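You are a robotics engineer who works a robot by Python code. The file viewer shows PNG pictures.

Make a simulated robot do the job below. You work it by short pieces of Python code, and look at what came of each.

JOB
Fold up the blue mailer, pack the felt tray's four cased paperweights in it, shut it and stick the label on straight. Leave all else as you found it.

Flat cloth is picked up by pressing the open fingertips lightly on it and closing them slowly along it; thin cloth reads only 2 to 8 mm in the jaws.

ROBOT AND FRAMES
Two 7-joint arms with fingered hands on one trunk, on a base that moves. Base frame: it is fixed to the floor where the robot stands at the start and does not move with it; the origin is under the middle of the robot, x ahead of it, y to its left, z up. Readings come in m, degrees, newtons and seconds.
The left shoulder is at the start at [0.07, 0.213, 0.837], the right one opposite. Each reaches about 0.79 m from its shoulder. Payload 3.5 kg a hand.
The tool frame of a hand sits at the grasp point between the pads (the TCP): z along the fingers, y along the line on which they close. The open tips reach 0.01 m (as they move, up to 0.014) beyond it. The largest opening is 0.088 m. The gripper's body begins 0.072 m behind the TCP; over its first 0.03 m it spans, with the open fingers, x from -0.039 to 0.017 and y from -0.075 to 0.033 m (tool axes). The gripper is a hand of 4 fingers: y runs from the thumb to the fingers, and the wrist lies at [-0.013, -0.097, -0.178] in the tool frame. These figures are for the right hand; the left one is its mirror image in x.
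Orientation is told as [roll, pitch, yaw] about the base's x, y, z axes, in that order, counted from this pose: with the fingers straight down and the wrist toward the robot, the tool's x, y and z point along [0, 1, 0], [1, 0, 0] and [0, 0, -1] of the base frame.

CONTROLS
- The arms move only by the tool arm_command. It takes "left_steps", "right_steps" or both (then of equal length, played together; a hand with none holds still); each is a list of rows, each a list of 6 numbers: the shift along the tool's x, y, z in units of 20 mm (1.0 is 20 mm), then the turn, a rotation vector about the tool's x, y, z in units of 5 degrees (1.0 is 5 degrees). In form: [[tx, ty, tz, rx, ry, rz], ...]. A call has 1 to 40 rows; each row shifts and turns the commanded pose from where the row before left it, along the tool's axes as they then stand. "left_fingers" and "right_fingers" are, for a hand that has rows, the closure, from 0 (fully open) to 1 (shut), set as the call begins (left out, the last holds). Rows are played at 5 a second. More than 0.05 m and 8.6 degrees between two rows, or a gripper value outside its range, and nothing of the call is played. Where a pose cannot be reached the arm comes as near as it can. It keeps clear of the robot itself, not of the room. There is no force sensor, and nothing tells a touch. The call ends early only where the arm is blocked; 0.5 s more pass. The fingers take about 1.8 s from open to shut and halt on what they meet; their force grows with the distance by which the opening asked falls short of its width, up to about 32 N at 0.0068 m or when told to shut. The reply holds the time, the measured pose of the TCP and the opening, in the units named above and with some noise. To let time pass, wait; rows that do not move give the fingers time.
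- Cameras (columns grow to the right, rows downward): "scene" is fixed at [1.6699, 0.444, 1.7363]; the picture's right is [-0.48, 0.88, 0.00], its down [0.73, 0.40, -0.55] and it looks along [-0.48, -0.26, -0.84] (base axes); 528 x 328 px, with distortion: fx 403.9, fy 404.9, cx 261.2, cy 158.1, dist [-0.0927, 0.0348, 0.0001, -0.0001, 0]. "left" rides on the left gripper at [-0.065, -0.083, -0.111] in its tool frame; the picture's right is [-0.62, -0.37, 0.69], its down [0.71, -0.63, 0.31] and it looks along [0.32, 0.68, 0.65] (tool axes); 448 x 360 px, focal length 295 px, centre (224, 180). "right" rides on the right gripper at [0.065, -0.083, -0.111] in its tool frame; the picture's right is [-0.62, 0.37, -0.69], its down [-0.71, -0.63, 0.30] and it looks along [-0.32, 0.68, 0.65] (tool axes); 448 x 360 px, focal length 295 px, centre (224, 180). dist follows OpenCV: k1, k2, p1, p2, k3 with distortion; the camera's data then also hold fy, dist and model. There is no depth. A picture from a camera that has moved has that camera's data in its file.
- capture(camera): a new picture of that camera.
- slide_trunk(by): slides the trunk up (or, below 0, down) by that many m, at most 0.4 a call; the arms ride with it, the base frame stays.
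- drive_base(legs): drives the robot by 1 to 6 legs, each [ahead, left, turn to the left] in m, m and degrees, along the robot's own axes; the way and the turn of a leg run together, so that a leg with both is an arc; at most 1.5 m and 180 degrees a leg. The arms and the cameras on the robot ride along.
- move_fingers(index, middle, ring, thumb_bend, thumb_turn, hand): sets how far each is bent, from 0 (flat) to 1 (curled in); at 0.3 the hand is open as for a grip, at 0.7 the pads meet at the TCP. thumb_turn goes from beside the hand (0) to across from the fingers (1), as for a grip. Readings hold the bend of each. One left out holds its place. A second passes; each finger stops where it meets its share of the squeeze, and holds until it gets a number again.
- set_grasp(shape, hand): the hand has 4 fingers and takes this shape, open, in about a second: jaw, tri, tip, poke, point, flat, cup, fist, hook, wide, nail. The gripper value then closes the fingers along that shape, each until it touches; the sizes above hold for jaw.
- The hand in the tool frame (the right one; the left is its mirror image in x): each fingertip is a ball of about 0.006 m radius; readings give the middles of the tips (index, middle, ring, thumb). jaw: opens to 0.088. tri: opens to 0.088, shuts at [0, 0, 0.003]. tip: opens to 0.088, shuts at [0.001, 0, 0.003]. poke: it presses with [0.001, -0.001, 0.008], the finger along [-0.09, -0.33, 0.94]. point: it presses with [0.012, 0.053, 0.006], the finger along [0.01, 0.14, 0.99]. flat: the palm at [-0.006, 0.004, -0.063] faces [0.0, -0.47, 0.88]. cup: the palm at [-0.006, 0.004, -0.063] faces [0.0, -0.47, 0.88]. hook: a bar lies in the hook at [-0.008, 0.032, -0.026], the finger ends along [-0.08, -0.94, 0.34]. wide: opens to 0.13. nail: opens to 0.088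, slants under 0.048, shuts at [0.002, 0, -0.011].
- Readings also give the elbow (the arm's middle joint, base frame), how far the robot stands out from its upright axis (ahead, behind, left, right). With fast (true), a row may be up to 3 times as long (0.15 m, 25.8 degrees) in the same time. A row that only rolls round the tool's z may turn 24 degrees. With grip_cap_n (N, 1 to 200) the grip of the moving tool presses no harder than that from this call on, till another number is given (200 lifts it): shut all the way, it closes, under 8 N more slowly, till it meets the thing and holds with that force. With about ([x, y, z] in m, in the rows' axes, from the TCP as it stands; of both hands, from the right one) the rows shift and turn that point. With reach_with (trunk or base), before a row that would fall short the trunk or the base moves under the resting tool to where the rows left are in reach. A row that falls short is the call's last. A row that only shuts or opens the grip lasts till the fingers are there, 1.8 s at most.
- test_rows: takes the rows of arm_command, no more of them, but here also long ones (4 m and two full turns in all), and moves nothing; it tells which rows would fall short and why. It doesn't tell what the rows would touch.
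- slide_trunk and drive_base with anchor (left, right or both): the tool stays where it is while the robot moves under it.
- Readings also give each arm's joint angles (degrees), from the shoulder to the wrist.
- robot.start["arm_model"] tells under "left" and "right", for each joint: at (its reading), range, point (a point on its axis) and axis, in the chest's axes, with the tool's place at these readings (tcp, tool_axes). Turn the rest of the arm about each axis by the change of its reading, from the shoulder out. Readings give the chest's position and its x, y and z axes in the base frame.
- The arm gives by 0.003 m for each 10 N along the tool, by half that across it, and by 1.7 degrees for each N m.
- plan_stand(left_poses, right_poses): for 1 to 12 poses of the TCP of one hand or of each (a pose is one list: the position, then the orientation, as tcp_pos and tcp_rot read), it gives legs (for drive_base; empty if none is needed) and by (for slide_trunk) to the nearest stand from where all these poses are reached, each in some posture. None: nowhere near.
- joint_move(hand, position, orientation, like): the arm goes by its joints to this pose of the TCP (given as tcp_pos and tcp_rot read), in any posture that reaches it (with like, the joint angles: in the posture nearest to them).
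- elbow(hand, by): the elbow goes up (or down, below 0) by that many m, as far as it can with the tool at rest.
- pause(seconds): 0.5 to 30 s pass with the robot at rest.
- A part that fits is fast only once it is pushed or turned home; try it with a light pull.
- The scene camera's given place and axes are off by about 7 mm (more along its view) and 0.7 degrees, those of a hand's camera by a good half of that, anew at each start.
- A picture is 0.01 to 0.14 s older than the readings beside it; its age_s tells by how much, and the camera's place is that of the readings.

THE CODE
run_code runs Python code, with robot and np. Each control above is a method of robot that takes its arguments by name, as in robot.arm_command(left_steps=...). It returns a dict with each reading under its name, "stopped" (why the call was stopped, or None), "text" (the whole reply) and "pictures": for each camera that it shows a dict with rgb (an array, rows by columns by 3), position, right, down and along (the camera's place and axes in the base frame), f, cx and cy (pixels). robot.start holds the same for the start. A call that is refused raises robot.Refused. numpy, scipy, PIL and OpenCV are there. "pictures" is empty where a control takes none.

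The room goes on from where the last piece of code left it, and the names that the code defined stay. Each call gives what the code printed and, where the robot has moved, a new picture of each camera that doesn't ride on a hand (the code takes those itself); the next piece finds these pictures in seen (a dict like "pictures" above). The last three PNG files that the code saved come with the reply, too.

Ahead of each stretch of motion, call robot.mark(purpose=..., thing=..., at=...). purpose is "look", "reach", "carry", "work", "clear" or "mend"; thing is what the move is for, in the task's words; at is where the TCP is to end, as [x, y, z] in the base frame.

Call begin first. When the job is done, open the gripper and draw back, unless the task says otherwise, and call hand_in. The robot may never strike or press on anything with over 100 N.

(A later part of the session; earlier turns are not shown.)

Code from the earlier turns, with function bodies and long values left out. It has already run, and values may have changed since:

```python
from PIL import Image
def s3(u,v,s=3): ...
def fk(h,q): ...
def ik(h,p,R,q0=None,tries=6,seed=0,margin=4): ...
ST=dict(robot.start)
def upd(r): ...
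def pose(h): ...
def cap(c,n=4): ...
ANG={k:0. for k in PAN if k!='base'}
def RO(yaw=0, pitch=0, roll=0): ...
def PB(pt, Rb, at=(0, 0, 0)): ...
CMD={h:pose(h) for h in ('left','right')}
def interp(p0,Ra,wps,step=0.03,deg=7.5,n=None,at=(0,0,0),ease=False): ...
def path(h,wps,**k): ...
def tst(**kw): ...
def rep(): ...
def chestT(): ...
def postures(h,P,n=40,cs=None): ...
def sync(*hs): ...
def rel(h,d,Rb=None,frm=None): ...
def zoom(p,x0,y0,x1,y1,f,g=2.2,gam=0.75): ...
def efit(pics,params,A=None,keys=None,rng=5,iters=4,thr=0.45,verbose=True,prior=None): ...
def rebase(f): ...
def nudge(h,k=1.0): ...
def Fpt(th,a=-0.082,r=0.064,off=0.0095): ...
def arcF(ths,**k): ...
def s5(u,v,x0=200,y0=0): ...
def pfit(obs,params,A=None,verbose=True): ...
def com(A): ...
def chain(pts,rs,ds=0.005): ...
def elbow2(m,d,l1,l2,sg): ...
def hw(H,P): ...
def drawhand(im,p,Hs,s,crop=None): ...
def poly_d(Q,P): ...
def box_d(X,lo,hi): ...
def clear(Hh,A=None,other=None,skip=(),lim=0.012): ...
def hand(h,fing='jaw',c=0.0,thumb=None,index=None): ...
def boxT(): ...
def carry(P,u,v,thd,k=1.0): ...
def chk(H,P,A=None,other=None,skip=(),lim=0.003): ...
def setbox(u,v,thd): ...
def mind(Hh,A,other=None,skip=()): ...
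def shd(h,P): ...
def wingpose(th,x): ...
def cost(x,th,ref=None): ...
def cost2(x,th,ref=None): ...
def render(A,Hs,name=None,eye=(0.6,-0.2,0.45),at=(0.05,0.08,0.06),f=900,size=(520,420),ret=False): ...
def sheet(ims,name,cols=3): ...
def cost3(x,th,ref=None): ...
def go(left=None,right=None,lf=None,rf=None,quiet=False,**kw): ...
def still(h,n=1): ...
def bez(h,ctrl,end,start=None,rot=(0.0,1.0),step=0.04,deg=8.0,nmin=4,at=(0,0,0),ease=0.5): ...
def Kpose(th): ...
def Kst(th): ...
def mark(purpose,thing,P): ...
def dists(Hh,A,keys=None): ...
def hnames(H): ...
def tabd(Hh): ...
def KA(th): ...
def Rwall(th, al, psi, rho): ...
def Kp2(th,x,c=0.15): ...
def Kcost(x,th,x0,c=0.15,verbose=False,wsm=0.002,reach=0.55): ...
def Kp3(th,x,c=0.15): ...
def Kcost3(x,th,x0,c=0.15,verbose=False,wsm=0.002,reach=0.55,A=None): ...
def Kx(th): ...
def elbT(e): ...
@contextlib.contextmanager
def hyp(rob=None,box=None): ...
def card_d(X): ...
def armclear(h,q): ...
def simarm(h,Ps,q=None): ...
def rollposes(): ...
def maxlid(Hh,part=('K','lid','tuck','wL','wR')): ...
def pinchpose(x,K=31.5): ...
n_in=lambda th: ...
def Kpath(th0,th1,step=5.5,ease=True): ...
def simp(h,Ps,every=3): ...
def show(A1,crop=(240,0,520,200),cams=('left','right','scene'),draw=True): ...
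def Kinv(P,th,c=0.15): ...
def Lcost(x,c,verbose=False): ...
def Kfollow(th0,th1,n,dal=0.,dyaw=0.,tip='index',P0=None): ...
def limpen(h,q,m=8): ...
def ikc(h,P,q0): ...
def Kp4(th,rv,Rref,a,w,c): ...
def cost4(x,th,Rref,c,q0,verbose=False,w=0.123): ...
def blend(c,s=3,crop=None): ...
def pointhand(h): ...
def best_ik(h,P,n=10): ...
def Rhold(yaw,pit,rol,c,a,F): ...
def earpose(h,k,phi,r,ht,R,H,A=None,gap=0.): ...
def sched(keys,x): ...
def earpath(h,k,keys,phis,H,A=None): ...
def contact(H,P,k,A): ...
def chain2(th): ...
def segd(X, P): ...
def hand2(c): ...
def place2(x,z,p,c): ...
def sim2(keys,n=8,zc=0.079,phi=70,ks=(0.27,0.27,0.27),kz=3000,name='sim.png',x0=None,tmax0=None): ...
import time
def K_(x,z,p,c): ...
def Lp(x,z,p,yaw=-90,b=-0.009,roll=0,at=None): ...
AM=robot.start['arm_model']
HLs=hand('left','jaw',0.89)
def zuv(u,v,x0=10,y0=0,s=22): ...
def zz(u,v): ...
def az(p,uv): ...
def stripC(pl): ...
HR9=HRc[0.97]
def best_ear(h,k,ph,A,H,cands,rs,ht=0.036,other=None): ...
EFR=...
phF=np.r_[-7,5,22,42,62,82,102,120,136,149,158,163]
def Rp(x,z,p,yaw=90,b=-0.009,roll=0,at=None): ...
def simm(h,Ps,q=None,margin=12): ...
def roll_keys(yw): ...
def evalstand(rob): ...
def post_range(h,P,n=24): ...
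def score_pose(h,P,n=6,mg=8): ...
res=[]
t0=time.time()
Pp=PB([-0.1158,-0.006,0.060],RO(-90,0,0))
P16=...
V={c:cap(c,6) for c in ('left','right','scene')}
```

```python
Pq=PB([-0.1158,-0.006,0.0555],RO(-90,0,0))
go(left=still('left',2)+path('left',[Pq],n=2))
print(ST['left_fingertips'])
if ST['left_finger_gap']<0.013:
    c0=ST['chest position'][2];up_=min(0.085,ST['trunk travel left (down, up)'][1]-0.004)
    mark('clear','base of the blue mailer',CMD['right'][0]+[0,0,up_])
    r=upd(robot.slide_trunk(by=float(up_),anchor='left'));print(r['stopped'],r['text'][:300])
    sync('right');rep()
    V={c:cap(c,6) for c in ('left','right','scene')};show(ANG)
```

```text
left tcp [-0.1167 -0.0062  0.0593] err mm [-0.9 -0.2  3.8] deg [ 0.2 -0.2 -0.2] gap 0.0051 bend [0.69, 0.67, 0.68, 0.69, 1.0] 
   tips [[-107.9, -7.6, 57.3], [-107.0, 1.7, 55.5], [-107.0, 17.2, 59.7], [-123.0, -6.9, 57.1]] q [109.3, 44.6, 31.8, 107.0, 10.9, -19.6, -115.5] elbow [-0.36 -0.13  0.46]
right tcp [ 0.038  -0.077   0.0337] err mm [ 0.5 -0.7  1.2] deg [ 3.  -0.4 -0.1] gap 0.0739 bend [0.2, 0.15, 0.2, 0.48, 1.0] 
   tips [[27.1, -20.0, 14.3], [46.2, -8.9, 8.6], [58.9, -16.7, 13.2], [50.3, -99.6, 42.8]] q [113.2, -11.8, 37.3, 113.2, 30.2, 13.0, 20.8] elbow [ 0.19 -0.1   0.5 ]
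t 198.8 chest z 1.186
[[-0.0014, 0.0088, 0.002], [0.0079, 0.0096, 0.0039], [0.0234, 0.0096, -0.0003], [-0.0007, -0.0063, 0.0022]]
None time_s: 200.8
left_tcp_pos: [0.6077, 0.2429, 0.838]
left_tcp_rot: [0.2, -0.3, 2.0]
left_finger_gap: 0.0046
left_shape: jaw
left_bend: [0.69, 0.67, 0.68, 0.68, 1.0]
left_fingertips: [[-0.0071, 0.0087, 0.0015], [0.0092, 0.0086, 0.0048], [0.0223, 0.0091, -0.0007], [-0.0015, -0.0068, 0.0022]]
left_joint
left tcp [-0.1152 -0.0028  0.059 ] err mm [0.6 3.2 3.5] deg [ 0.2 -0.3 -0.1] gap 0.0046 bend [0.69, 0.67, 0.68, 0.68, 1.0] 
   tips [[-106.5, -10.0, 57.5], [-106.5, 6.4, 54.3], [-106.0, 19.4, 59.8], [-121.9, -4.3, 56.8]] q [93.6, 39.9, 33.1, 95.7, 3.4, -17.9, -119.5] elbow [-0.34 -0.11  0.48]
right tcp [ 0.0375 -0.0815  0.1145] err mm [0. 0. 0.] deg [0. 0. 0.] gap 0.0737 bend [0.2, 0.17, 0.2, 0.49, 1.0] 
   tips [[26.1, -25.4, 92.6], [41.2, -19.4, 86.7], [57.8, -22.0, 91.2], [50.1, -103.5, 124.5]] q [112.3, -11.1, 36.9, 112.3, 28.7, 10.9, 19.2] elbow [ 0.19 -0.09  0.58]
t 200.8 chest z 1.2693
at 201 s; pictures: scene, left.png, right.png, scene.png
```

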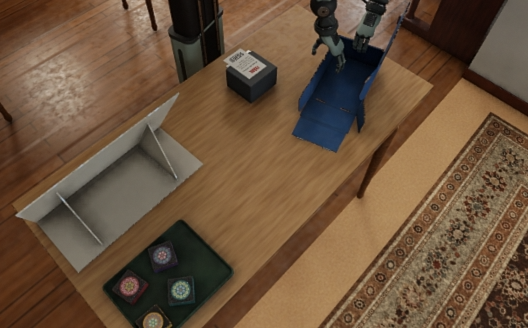

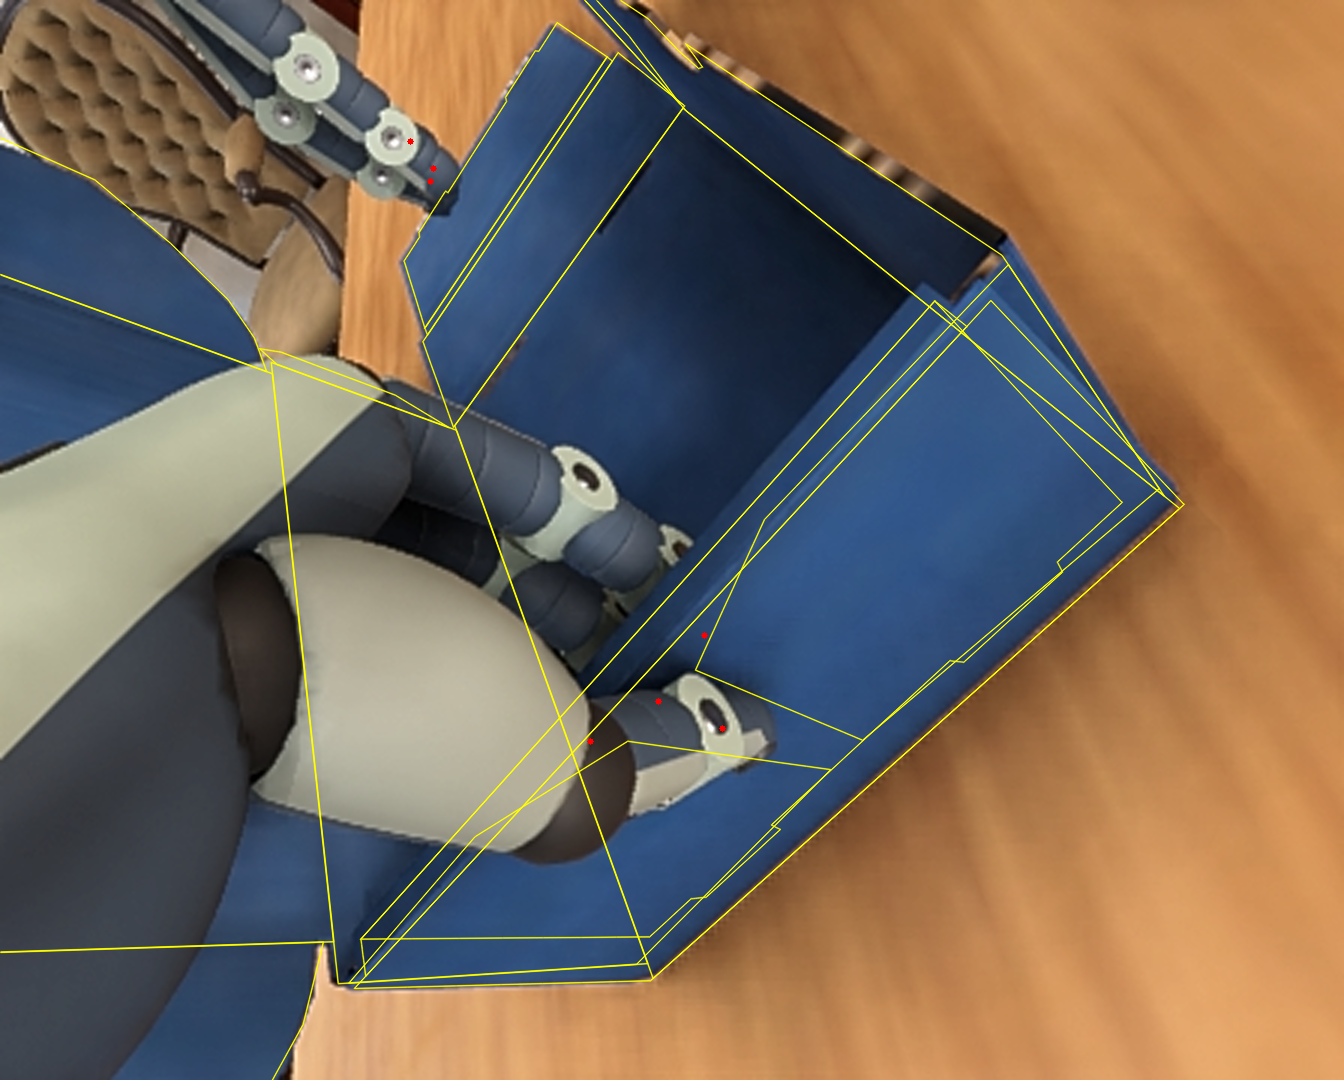

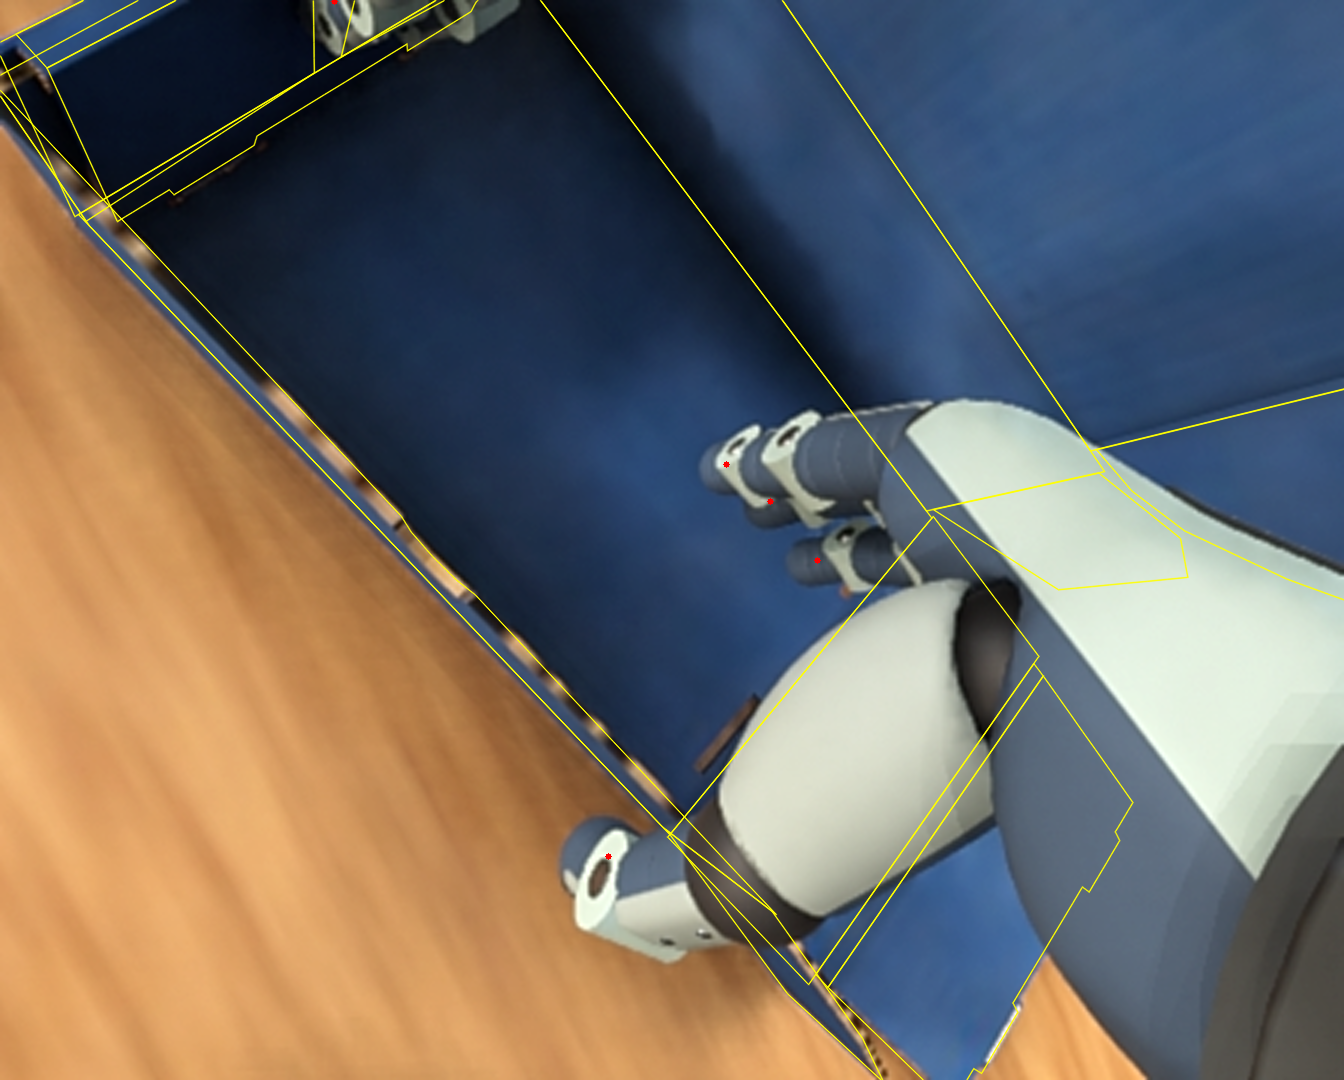

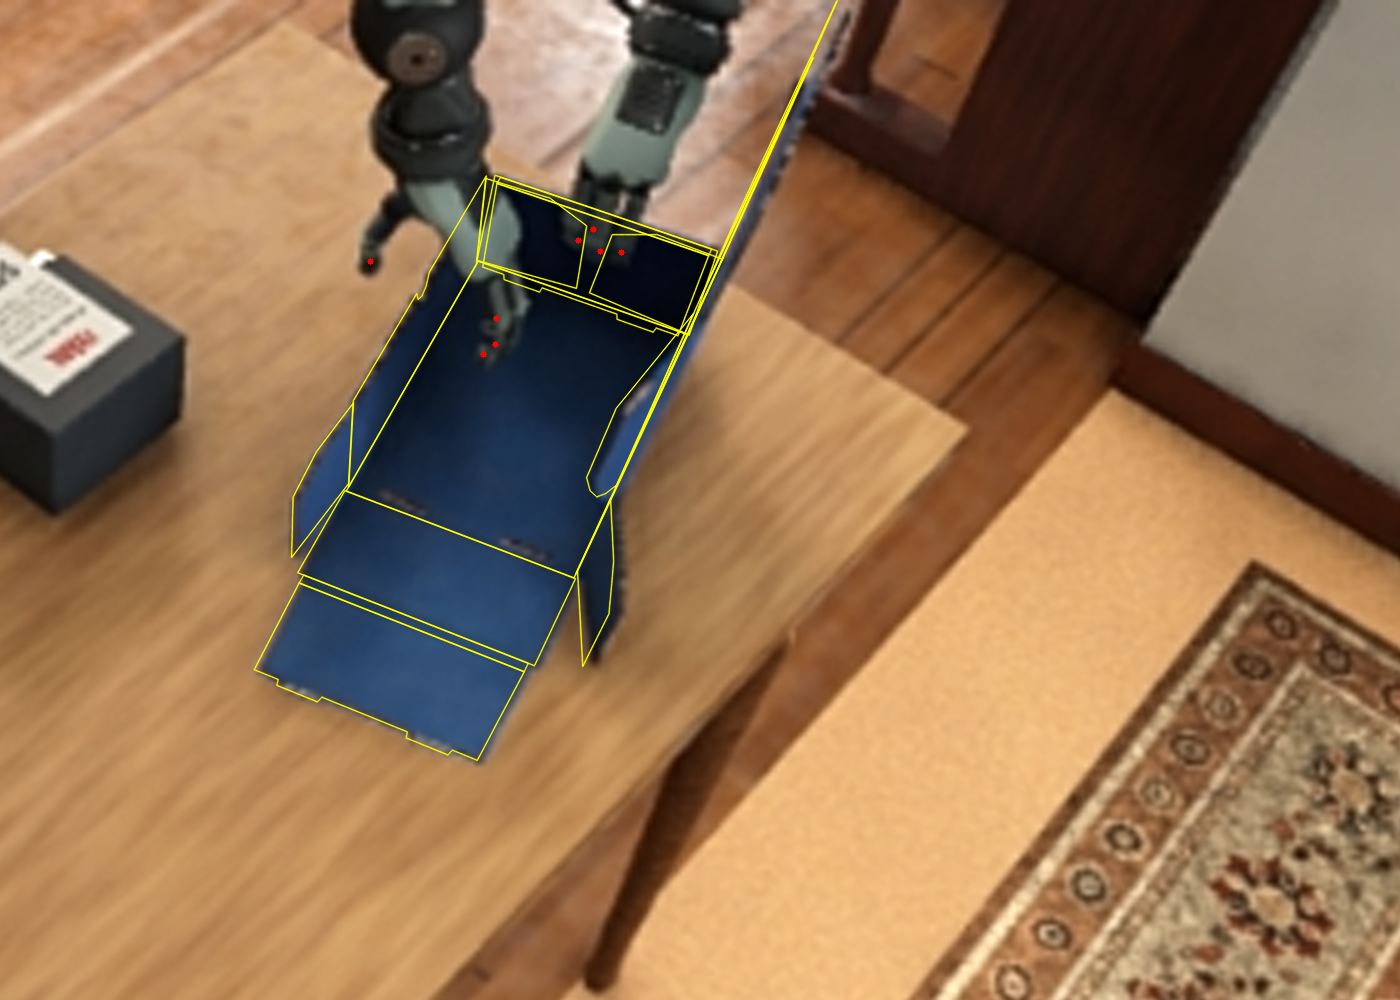

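```python
CMD['left']=rel('left',[0.001,0.003,0])
f=efit([V['left'],V['scene'],V['right']],['da','db','dth','F','K','eBR','eFR'],{**ANG,'F':84.5,'K':84.5,'db':2},keys=['oR','iR','base','F','K','lid','tuck','wR','eBR','eFR','oL'],rng=4,iters=6)
rebase({'da':0.8,'db':1.8,'dth':0.0});ANG.update(F=85,K=84.5)
Lh=hw(HLs,pose('left'))
SF=earpath('right','eFR',EFR,phF,HR9)
pre=earpose('right','eFR',-7,0.048,0.036,RO(38,14,-8),HR9,gap=0.012)
AP=bez('right',[[0.075,-0.10,0.135],[0.165,-0.14,0.135]],pre,step=0.03)
print(len(AP))
bad=False
for i,p in enumerate(AP):
    cc=min(0.97,max(0,(i-0.5)*0.111));cc=round(cc,1) if cc<0.9 else 0.97
    c_=clear(hw(hand('right','jaw',cc),p),None,Lh,lim=0.006);bad|=bool(c_)
    if c_: print(i,c_)
o=simm('right',AP+SF);print('card',round(min(x[2] for x in o),3),'err',max(x[0] for x in o))
Lp2=path('left',[rel('left',[0,0,-0.002])],n=2)
if not bad and tst(right=AP+SF):
    mark('reach','front right ear of the blue mailer',AP)
    go(right=AP,left=Lp2,rf=0.97)
    print(armclear('right',np.array(ST['right_joint angles'])))
    V={c:cap(c,4) for c in ('left','right','scene')};show(ANG,cams=('right','scene'))
```

```text
{'da': (1.3, 0.2), 'db': (3.5, 0.2), 'dth': (-0.4, 0.1), 'F': (83.2, 0.3), 'K': (84.3, 0.1), 'eBR': (-27.2, 4.4), 'eFR': (-3.5, 0.7)} n [48, 259, 20] med 0.47
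10
card 0.066 err 0.0003208098215096282
right hand would fall short: row 7 (row 7: the arm can't take that pose from this posture; short by 0.018 m and 6.0 degrees; another posture of the arm reaches the last pose; with reach_with the robot looks for a place from which the rows are in reach)
at 201 s; pictures: scene
```

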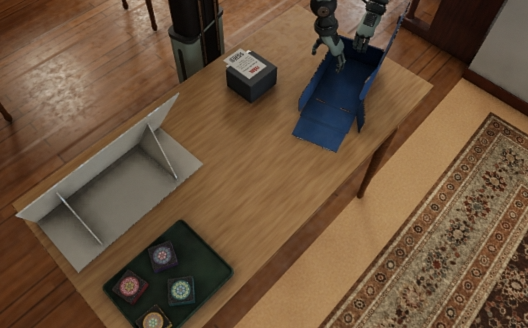

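```python
for i,x in enumerate(o[:14]): print(i,x[1].round(0),round(x[2],2),x[3].round(2))
def mkF(EFR):
    SF=earpath('right','eFR',EFR,phF,HR9);k=EFR[0]
    pre=earpose('right','eFR',-7,k[4],k[5],RO(*k[1:4]),HR9,gap=0.012)
    AP=bez('right',[[0.075,-0.10,0.125],[0.165,-0.135,0.125]],pre,step=0.03,rot=(0.2,1.0))
    return AP,SF
for E in ([(-7,15,2,0,0.046,0.036),(45,35,6,0,0.043,0.036),(90,58,12,0,0.041,0.036),(135,78,14,0,0.036,0.036),(164,88,15,0,0.035,0.036)],
          [(-7,10,-8,6,0.046,0.036),(45,28,0,4,0.043,0.036),(90,52,8,0,0.041,0.036),(135,76,13,0,0.036,0.036),(164,88,15,0,0.035,0.036)]):
    AP,SF=mkF(E);o=simm('right',AP+SF);print('card',round(min(x[2] for x in o),3),'err',max(x[0] for x in o),'q4max',max(x[1][3] for x in o));tst(right=AP+SF)
    print([ (int(ph),)+tuple(map(str,contact(HR9,p,'eFR',{'eFR':ph}))) for ph,p in zip(phF,SF)])
```

```text
0 [114. -10.  36. 116.  28.  15.  18.] 0.28 [0.41 0.35 0.59]
1 [115.  -9.  34. 124.  27.  24.  16.] 0.28 [0.41 0.35 0.59]
2 [115.  -8.  31. 129.  26.  35.  12.] 0.28 [0.42 0.35 0.59]
3 [ 78.  26.  72. 132.  72.  53.  -9.] 0.19 [0.57 0.39 0.43]
4 [ 75.  33.  70. 136.  61.  62. -26.] 0.17 [0.61 0.38 0.41]
5 [ 77.  43.  46. 137.  -8.  67. -89.] 0.13 [0.66 0.36 0.42]
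6 [  67.   41.   33.  135.  -58.   58. -136.] 0.1 [0.67 0.34 0.38]
7 [  62.   41.   30.  130.  -66.   48. -145.] 0.08 [0.67 0.33 0.36]
8 [  59.   40.   30.  123.  -67.   43. -144.] 0.07 [0.67 0.32 0.35]
9 [  57.   39.   30.  120.  -67.   41. -143.] 0.07 [0.66 0.32 0.34]
10 [  59.   39.   30.  119.  -64.   42. -140.] 0.07 [0.66 0.33 0.35]
11 [  64.   41.   27.  118.  -58.   36. -134.] 0.08 [0.67 0.34 0.37]
12 [  70.   41.   25.  115.  -51.   29. -128.] 0.09 [0.67 0.35 0.39]
13 [  75.   40.   24.  110.  -45.   21. -123.] 0.11 [0.66 0.35 0.41]
card 0.207 err 0.000293777032302026 q4max 133.32259133907817
every row is in reach
[(-7, 'ring', '0.059', '0.067'), (5, 'ring', '0.062', '0.062'), (22, 'ring', '0.067', '0.062'), (42, 'index', '0.043', '0.061'), (62, 'index', '0.046', '0.063'), (82, 'index', '0.049', '0.064'), (102, 'index', '0.05', '0.065'), (120, 'index', '0.05', '0.065'), (136, 'index', '0.05', '0.065'), (149, 'index', '0.05', '0.066'), (158, 'index', '0.051', '0.066'), (163, 'index', '0.051', '0.066')]
card 0.216 err 0.0002875029906155949 q4max 131.97215714048167
every row is in reach
[(-7, 'ring', '0.063', '0.064'), (5, 'ring', '0.067', '0.06'), (22, 'index', '0.045', '0.071'), (42, 'index', '0.049', '0.068'), (62, 'index', '0.051', '0.06'), (82, 'index', '0.052', '0.062'), (102, 'index', '0.052', '0.063'), (120, 'index', '0.052', '0.064'), (136, 'index', '0.051', '0.065'), (149, 'index', '0.051', '0.066'), (158, 'index', '0.051', '0.066'), (163, 'index', '0.051', '0.066')]
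at 201 s; pictures: scene
```

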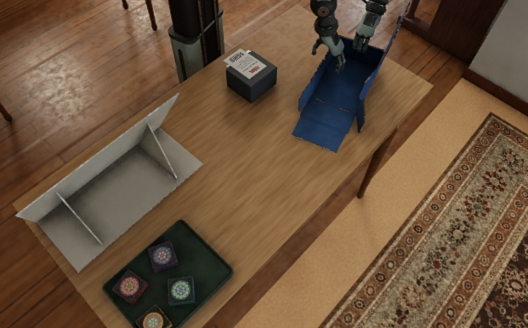

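```python
EFR=[(-7,15,2,0,0.040,0.036),(45,35,6,0,0.041,0.036),(90,58,12,0,0.041,0.036),(135,78,14,0,0.036,0.036),(164,88,15,0,0.035,0.036)]
AP,SF=mkF(EFR)
bad=False
for i,p in enumerate(AP):
    cc=min(0.97,max(0,(i-0.5)*0.111));cc=round(cc,1) if cc<0.9 else 0.97
    c_=clear(hw(hand('right','jaw',cc),p),None,Lh,lim=0.006);bad|=bool(c_)
    if c_: print(i,c_)
for ph,p in zip(phF,SF):
    c_=clear(hw(HR9,p),{'eFR':ph},Lh,skip=('eFR',),lim=0.008)
    if c_: print(ph,c_);bad=True
if not bad and tst(right=AP+SF):
    mark('reach','front right ear of the blue mailer',AP)
    go(right=AP,left=Lp2,rf=0.97)
    print(armclear('right',np.array(ST['right_joint angles'])))
    V={c:cap(c,4) for c in ('left','right','scene')};show(ANG,cams=('right','scene'))
```

```text
6 {'ring-eFR': 5.0}
7 {'middle-eFR': 3.6, 'ring-eFR': -0.4}
8 {'ring-eFR': 2.6}
at 201 s; pictures: none, as the robot has not moved
```

```python
pre=earpose('right','eFR',-7,0.040,0.036,RO(15,2,0),HR9,gap=0.012)
AP=bez('right',[[0.075,-0.105,0.125],[0.155,-0.165,0.135],[0.155,-0.155,0.07]],pre,step=0.03,rot=(0.1,0.9))
bad=False
for i,p in enumerate(AP):
    cc=min(0.97,max(0,(i-0.5)*0.111));cc=round(cc,1) if cc<0.9 else 0.97
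    c_=clear(hw(hand('right','jaw',cc),p),None,Lh,lim=0.006);bad|=bool(c_)
    if c_: print(i,c_)
o=simm('right',AP+SF);print(len(AP),'card',round(min(x[2] for x in o),3))
if not bad and tst(right=AP+SF):
    mark('reach','front right ear of the blue mailer',AP)
    go(right=AP,left=Lp2,rf=0.97)
    print(armclear('right',np.array(ST['right_joint angles'])))
    V={c:cap(c,4) for c in ('left','right','scene')};show(ANG,cams=('right','scene'))
```

```text
7 {'ring-eFR': 5.2}
8 {'ring-eFR': 2.6}
9 card 0.208
at 201 s; pictures: none, as the robot has not moved
```

```python
pre=rel('right',[0,-0.009,0],frm=pre)
AP=bez('right',[[0.075,-0.105,0.125],[0.15,-0.165,0.135],[0.152,-0.16,0.07]],pre,step=0.03,rot=(0.1,0.9))
bad=False
for i,p in enumerate(AP):
    cc=min(0.97,max(0,(i-0.5)*0.111));cc=round(cc,1) if cc<0.9 else 0.97
    c_=clear(hw(hand('right','jaw',cc),p),None,Lh,lim=0.006);bad|=bool(c_)
    if c_: print(i,c_)
o=simm('right',AP+SF);print(len(AP),'card',round(min(x[2] for x in o),3))
if not bad and tst(right=AP+SF):
    mark('reach','front right ear of the blue mailer',AP)
    go(right=AP,left=Lp2,rf=0.97)
    print(armclear('right',np.array(ST['right_joint angles'])))
    V={c:cap(c,4) for c in ('left','right','scene')};show(ANG,cams=('right','scene'))
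```

```text
9 card 0.208
every row is in reach
left tcp [-0.1159 -0.0042  0.0586] err mm [-0.3  0.6  5.1] deg [ 0.3 -0.3 -0.1] gap 0.0048 bend [0.69, 0.67, 0.68, 0.68, 1.0] 
   tips [[-106.5, -9.1, 55.9], [-107.1, 1.6, 54.3], [-105.6, 18.4, 59.4], [-122.7, -5.7, 56.4]] q [93.3, 39.8, 33.2, 95.4, 3.2, -18.0, -119.6] elbow [-0.34 -0.11  0.48]
right tcp [ 0.1476 -0.1414  0.0319] err mm [-1.2  1.  -0.5] deg [-0.3 -0.1 -0.1] gap 0.0217 bend [0.59, 0.58, 0.59, 0.63, 1.0] 
   tips [[137.7, -125.2, 29.6], [151.5, -120.6, 28.6], [165.7, -117.2, 32.6], [151.1, -155.7, 28.5]] q [85.8, -19.0, 14.4, 124.3, 47.3, 73.2, 36.2] elbow [ 0.16 -0.1   0.44]
t 203.2 chest z 1.2696
(np.float64(0.23085218222608195), array([0.3718778 , 0.34017069, 0.44458294]))
at 204 s; pictures: scene, right.png, scene.png
```

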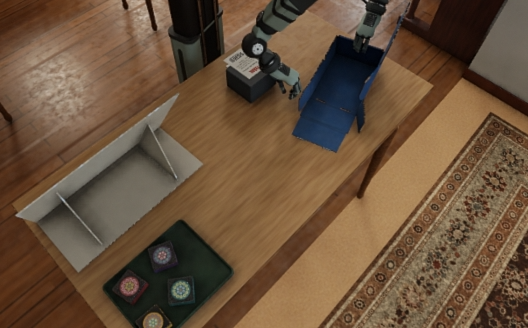

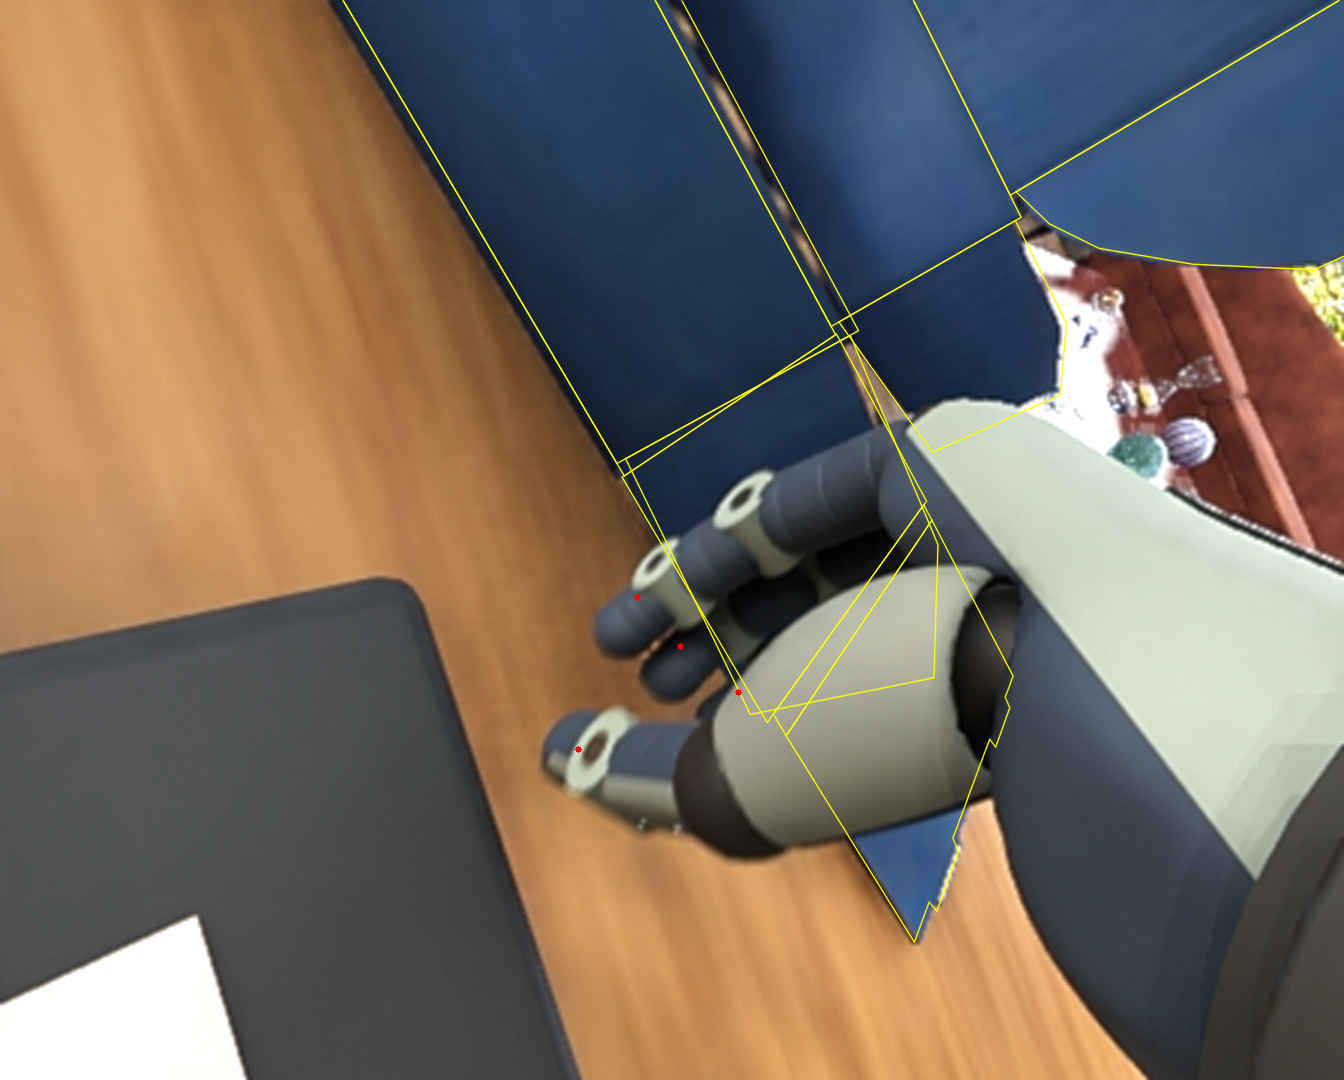

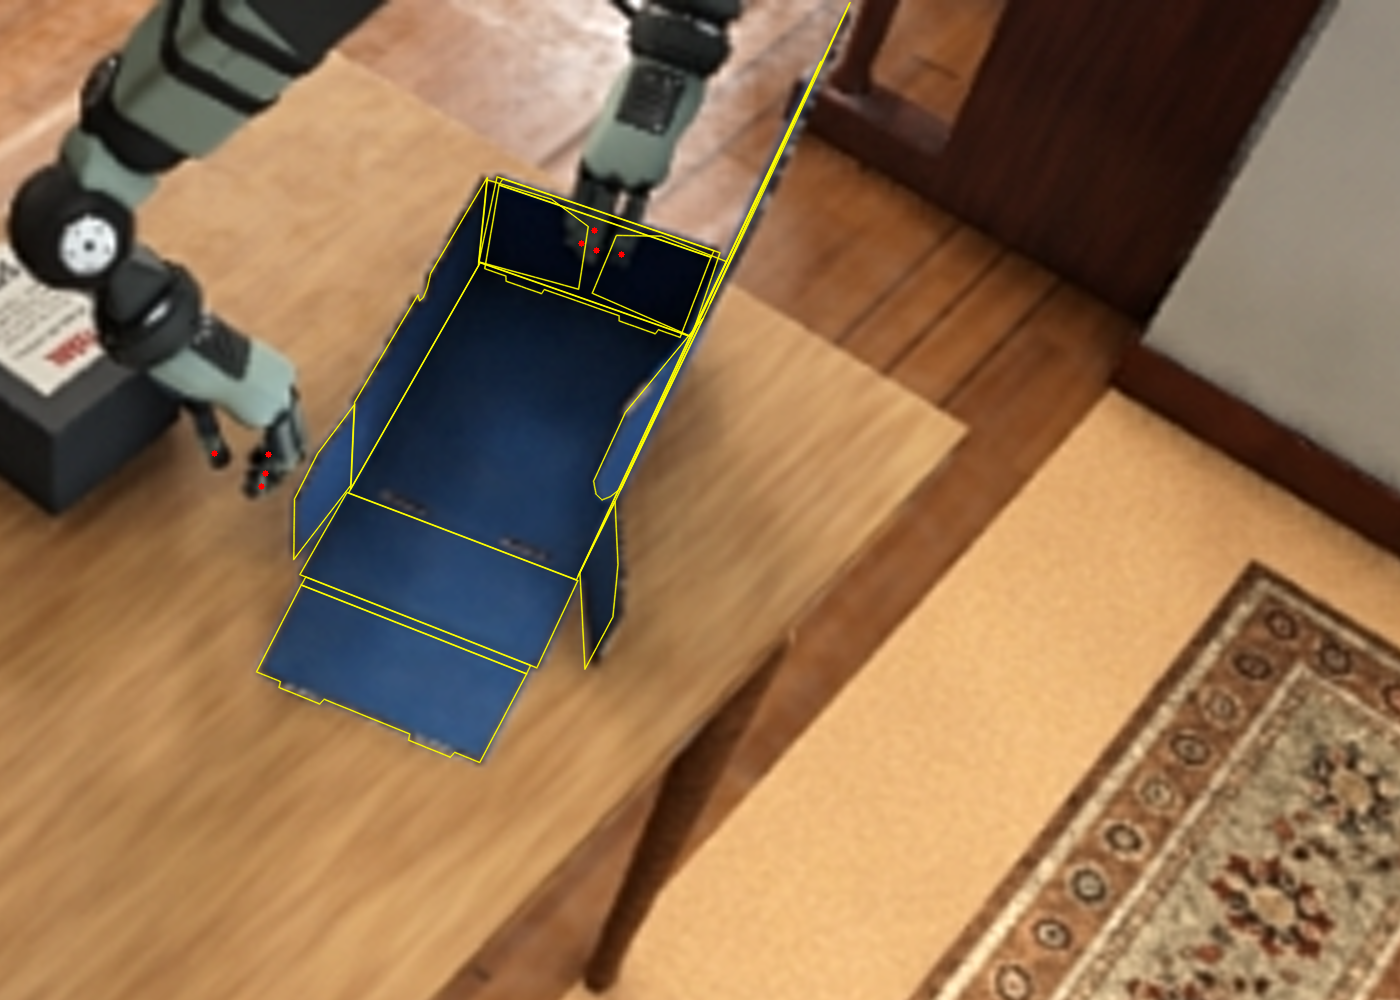

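```python
o=simm('right',SF);print('card',round(min(x[2] for x in o),3))
if tst(right=SF):
    mark('work','front right ear of the blue mailer',SF)
    go(right=SF+[SF[-1]])
    print(armclear('right',np.array(ST['right_joint angles'])))
    V={c:cap(c,4) for c in ('left','right','scene')};show({**ANG,'eFR':163})
```

```text
card 0.208
every row is in reach
Traceback (most recent call last):
  File "code170", line 5, in <module>
    go(right=SF+[SF[-1]])
    ~~^^^^^^^^^^^^^^^^^^^
  File "code53", line 10, in go
    r=upd(robot.arm_command(**a,**kw))
          ~~~~~~~~~~~~~~~~~^^^^^^^^^^
Refused: row 5 steps farther than a row can; nothing moved
at 204 s; pictures: scene
```

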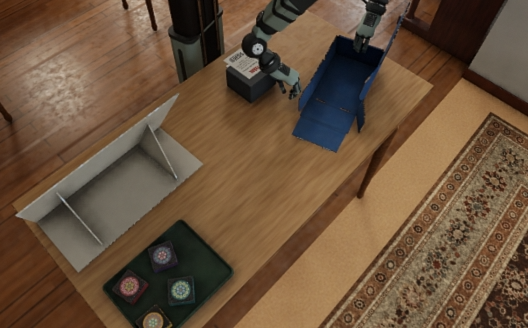

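```python
def resamp(h,P,step=0.02,deg=7.0,ease=True,start=None): return interp(*(start or CMD[h]),P,step=step,deg=deg,ease=ease)
SF2=resamp('right',SF,step=0.018,deg=6.8);print(len(SF2))
if tst(right=SF2):
    mark('work','front right ear of the blue mailer',SF2)
    go(right=SF2+[SF2[-1]])
    print(armclear('right',np.array(ST['right_joint angles'])))
    V={c:cap(c,4) for c in ('left','right','scene')};show({**ANG,'eFR':163})
```

```text
15
every row is in reach
left tcp [-0.1166 -0.0053  0.0577] err mm [-1.  -0.5  4.2] deg [ 0.3 -0.2  0.3] gap 0.0042 bend [0.65, 0.7, 0.72, 0.69, 1.0] 
   tips [[-104.7, -10.9, 54.7], [-109.3, 4.7, 55.3], [-113.5, 16.2, 59.6], [-122.5, -8.8, 55.4]] q [92.9, 39.9, 33.2, 95.3, 3.0, -17.6, -119.4] elbow [-0.34 -0.11  0.48]
right tcp [ 0.0862 -0.052   0.0392] err mm [-0.4  0.8 -0.2] deg [-0.2 -0.2 -0. ] gap 0.0034 bend [0.68, 0.69, 0.69, 0.68, 1.0] 
   tips [[78.3, -56.0, 37.5], [79.4, -43.0, 37.4], [79.2, -28.4, 41.1], [93.5, -52.7, 35.0]] q [85.6, -10.0, -18.5, 84.2, -69.0, 8.0, -82.1] elbow [ 0.22 -0.08  0.44]
t 207.4 chest z 1.2704
(np.float64(0.25801178595708424), array([0.42873418, 0.37138987, 0.44354963]))
at 207 s; pictures: scene, left.png, right.png, scene.png
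```

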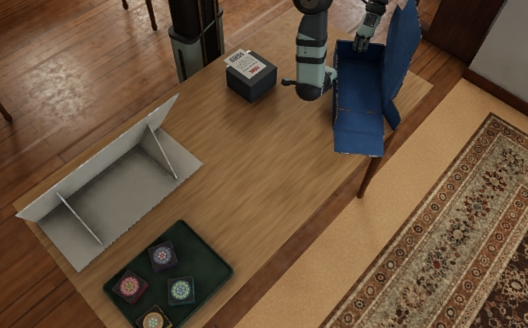

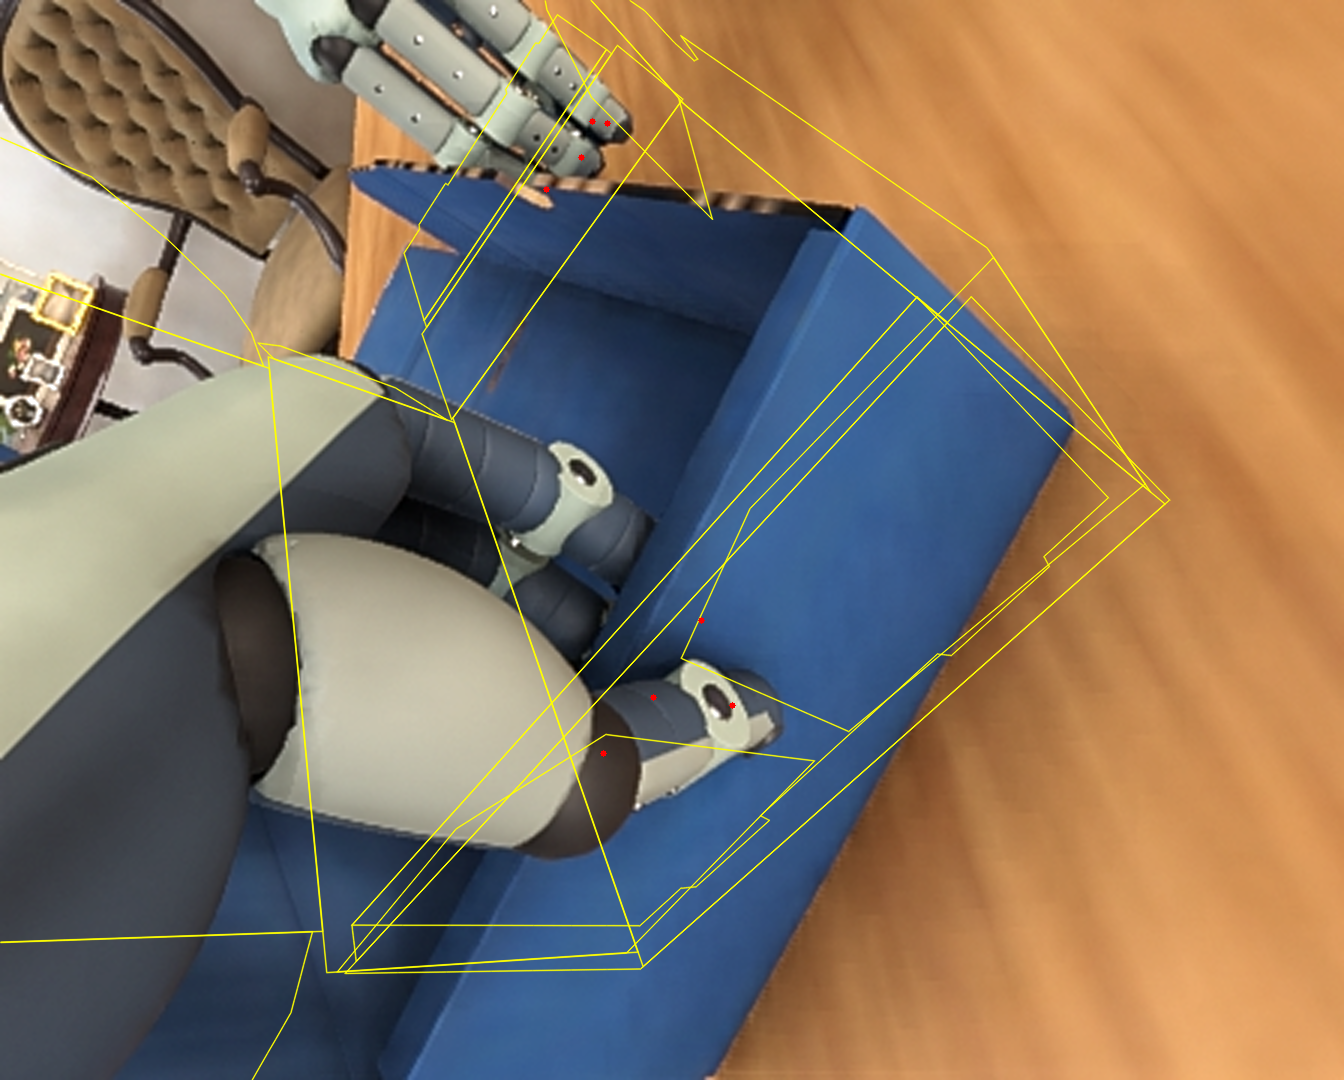

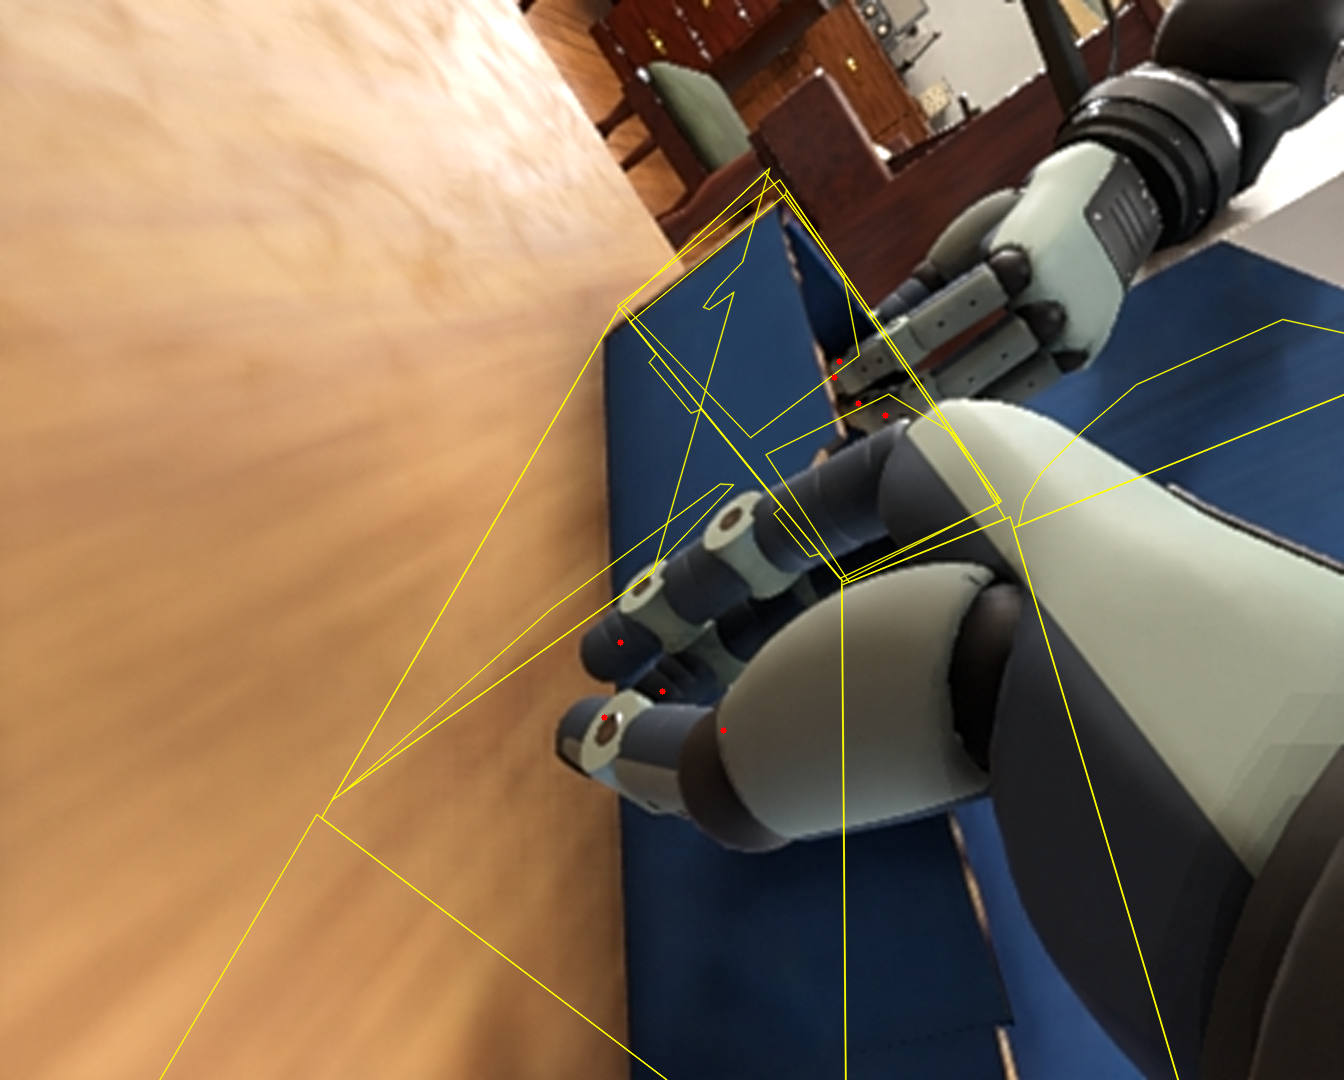

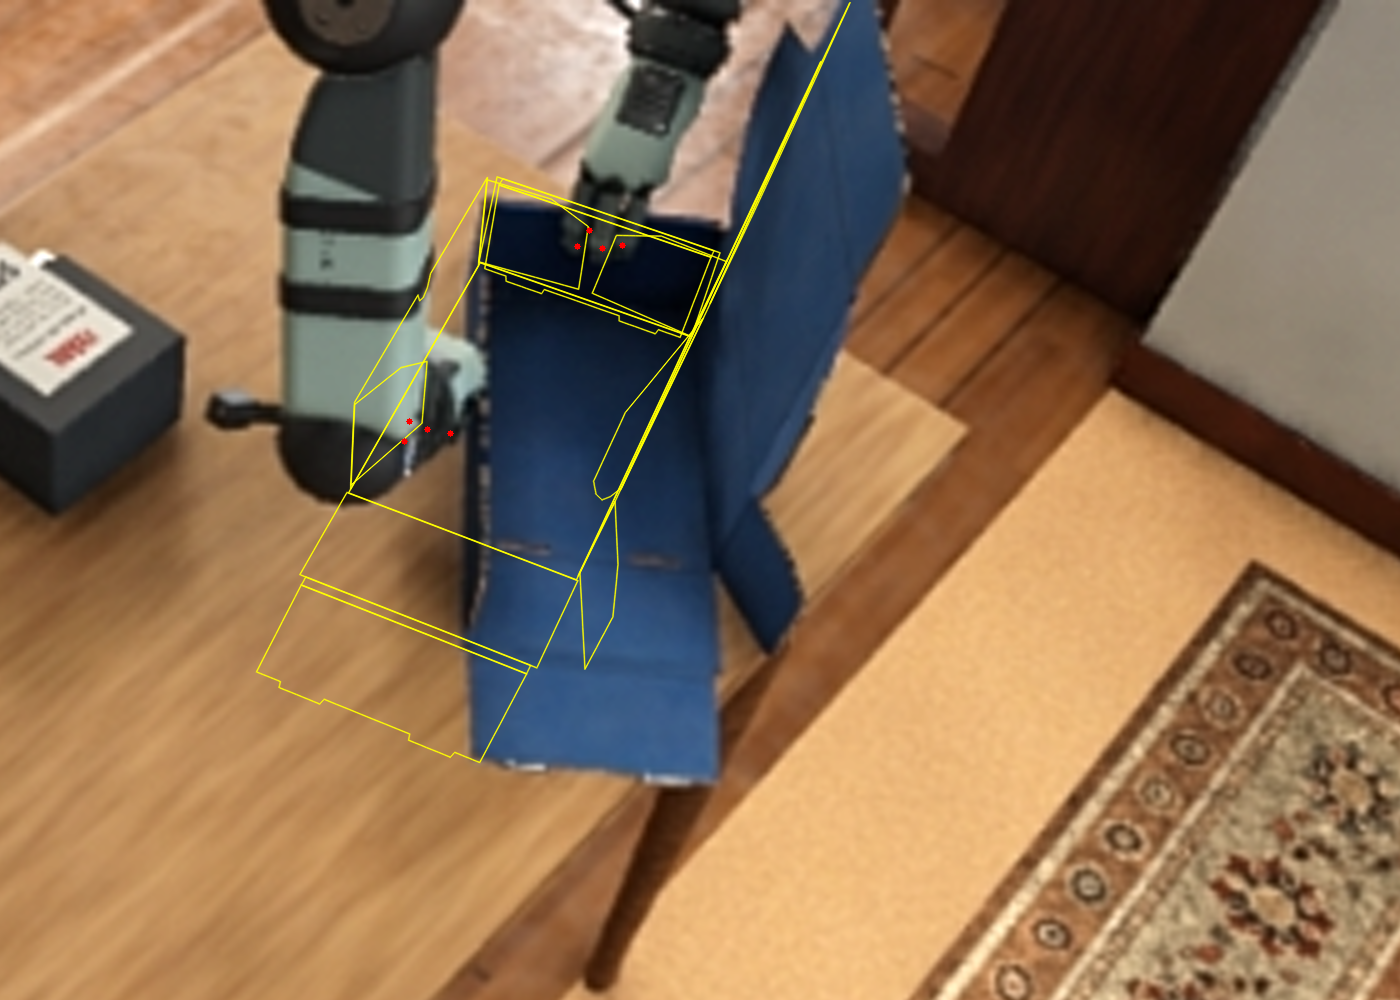

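```python
obs=[(V['scene'],'iR',(0.2727,0.0705),s5(717,780,240)),(V['scene'],'iR',(0.2727,-0.0705),s5(477,760,240)),(V['left'],'oL',(-0.1188,-0.077),s3(1074,421)),(V['left'],'F',(-0.1152,-0.151),s3(856,207)),(V['left'],'oL',(-0.1935,0.077),s3(385,1066)),(V['right'],'F',(-0.1152,-0.076),s3(604,340)),(V['right'],'F',(-0.1152,-0.151),s3(781,207)),(V['right'],'F',(0.1152,-0.151),s3(1012,1022)),(V['left'],'eFR',(0.187,-0.133),s3(352,174))]
f=pfit(obs,['da','db','dth','F','eFR','rx'],{'da':-8,'db':40,'dth':21,'eFR':0})
f2=efit([V['left'],V['scene'],V['right']],['da','db','dth','F','K','eBR','eFR','wR'],{**ANG,**f,'rx':0},keys=['oR','iR','base','F','K','lid','tuck','wR','wL','eBR','eFR','oL'],rng=5,iters=6)
show({**ANG,**f2})
```

```text
{'da': -7.3, 'db': 36.2, 'dth': 20.2, 'F': 89.4, 'eFR': -1.3, 'rx': 0.7} [-0.7, 0.4, -1.6, -0.2, -0.6, -0.6, -2.3, 0.4, 1.8, 11.3, -0.6, 0.1, -2.4, -1.0, -2.0, 0.6, 4.8, 0.6]
{'da': (-9.1, 0.5), 'db': (37.2, 0.3), 'dth': (20.2, 0.1), 'F': (90.0, 0.3), 'K': (84.3, 0.2), 'eBR': (-23.9, 1.0), 'eFR': (1.9, 0.4), 'wR': (14.0, 21.0)} n [35, 137, 36] med 0.57
at 207 s; pictures: left.png, right.png, scene.png
```

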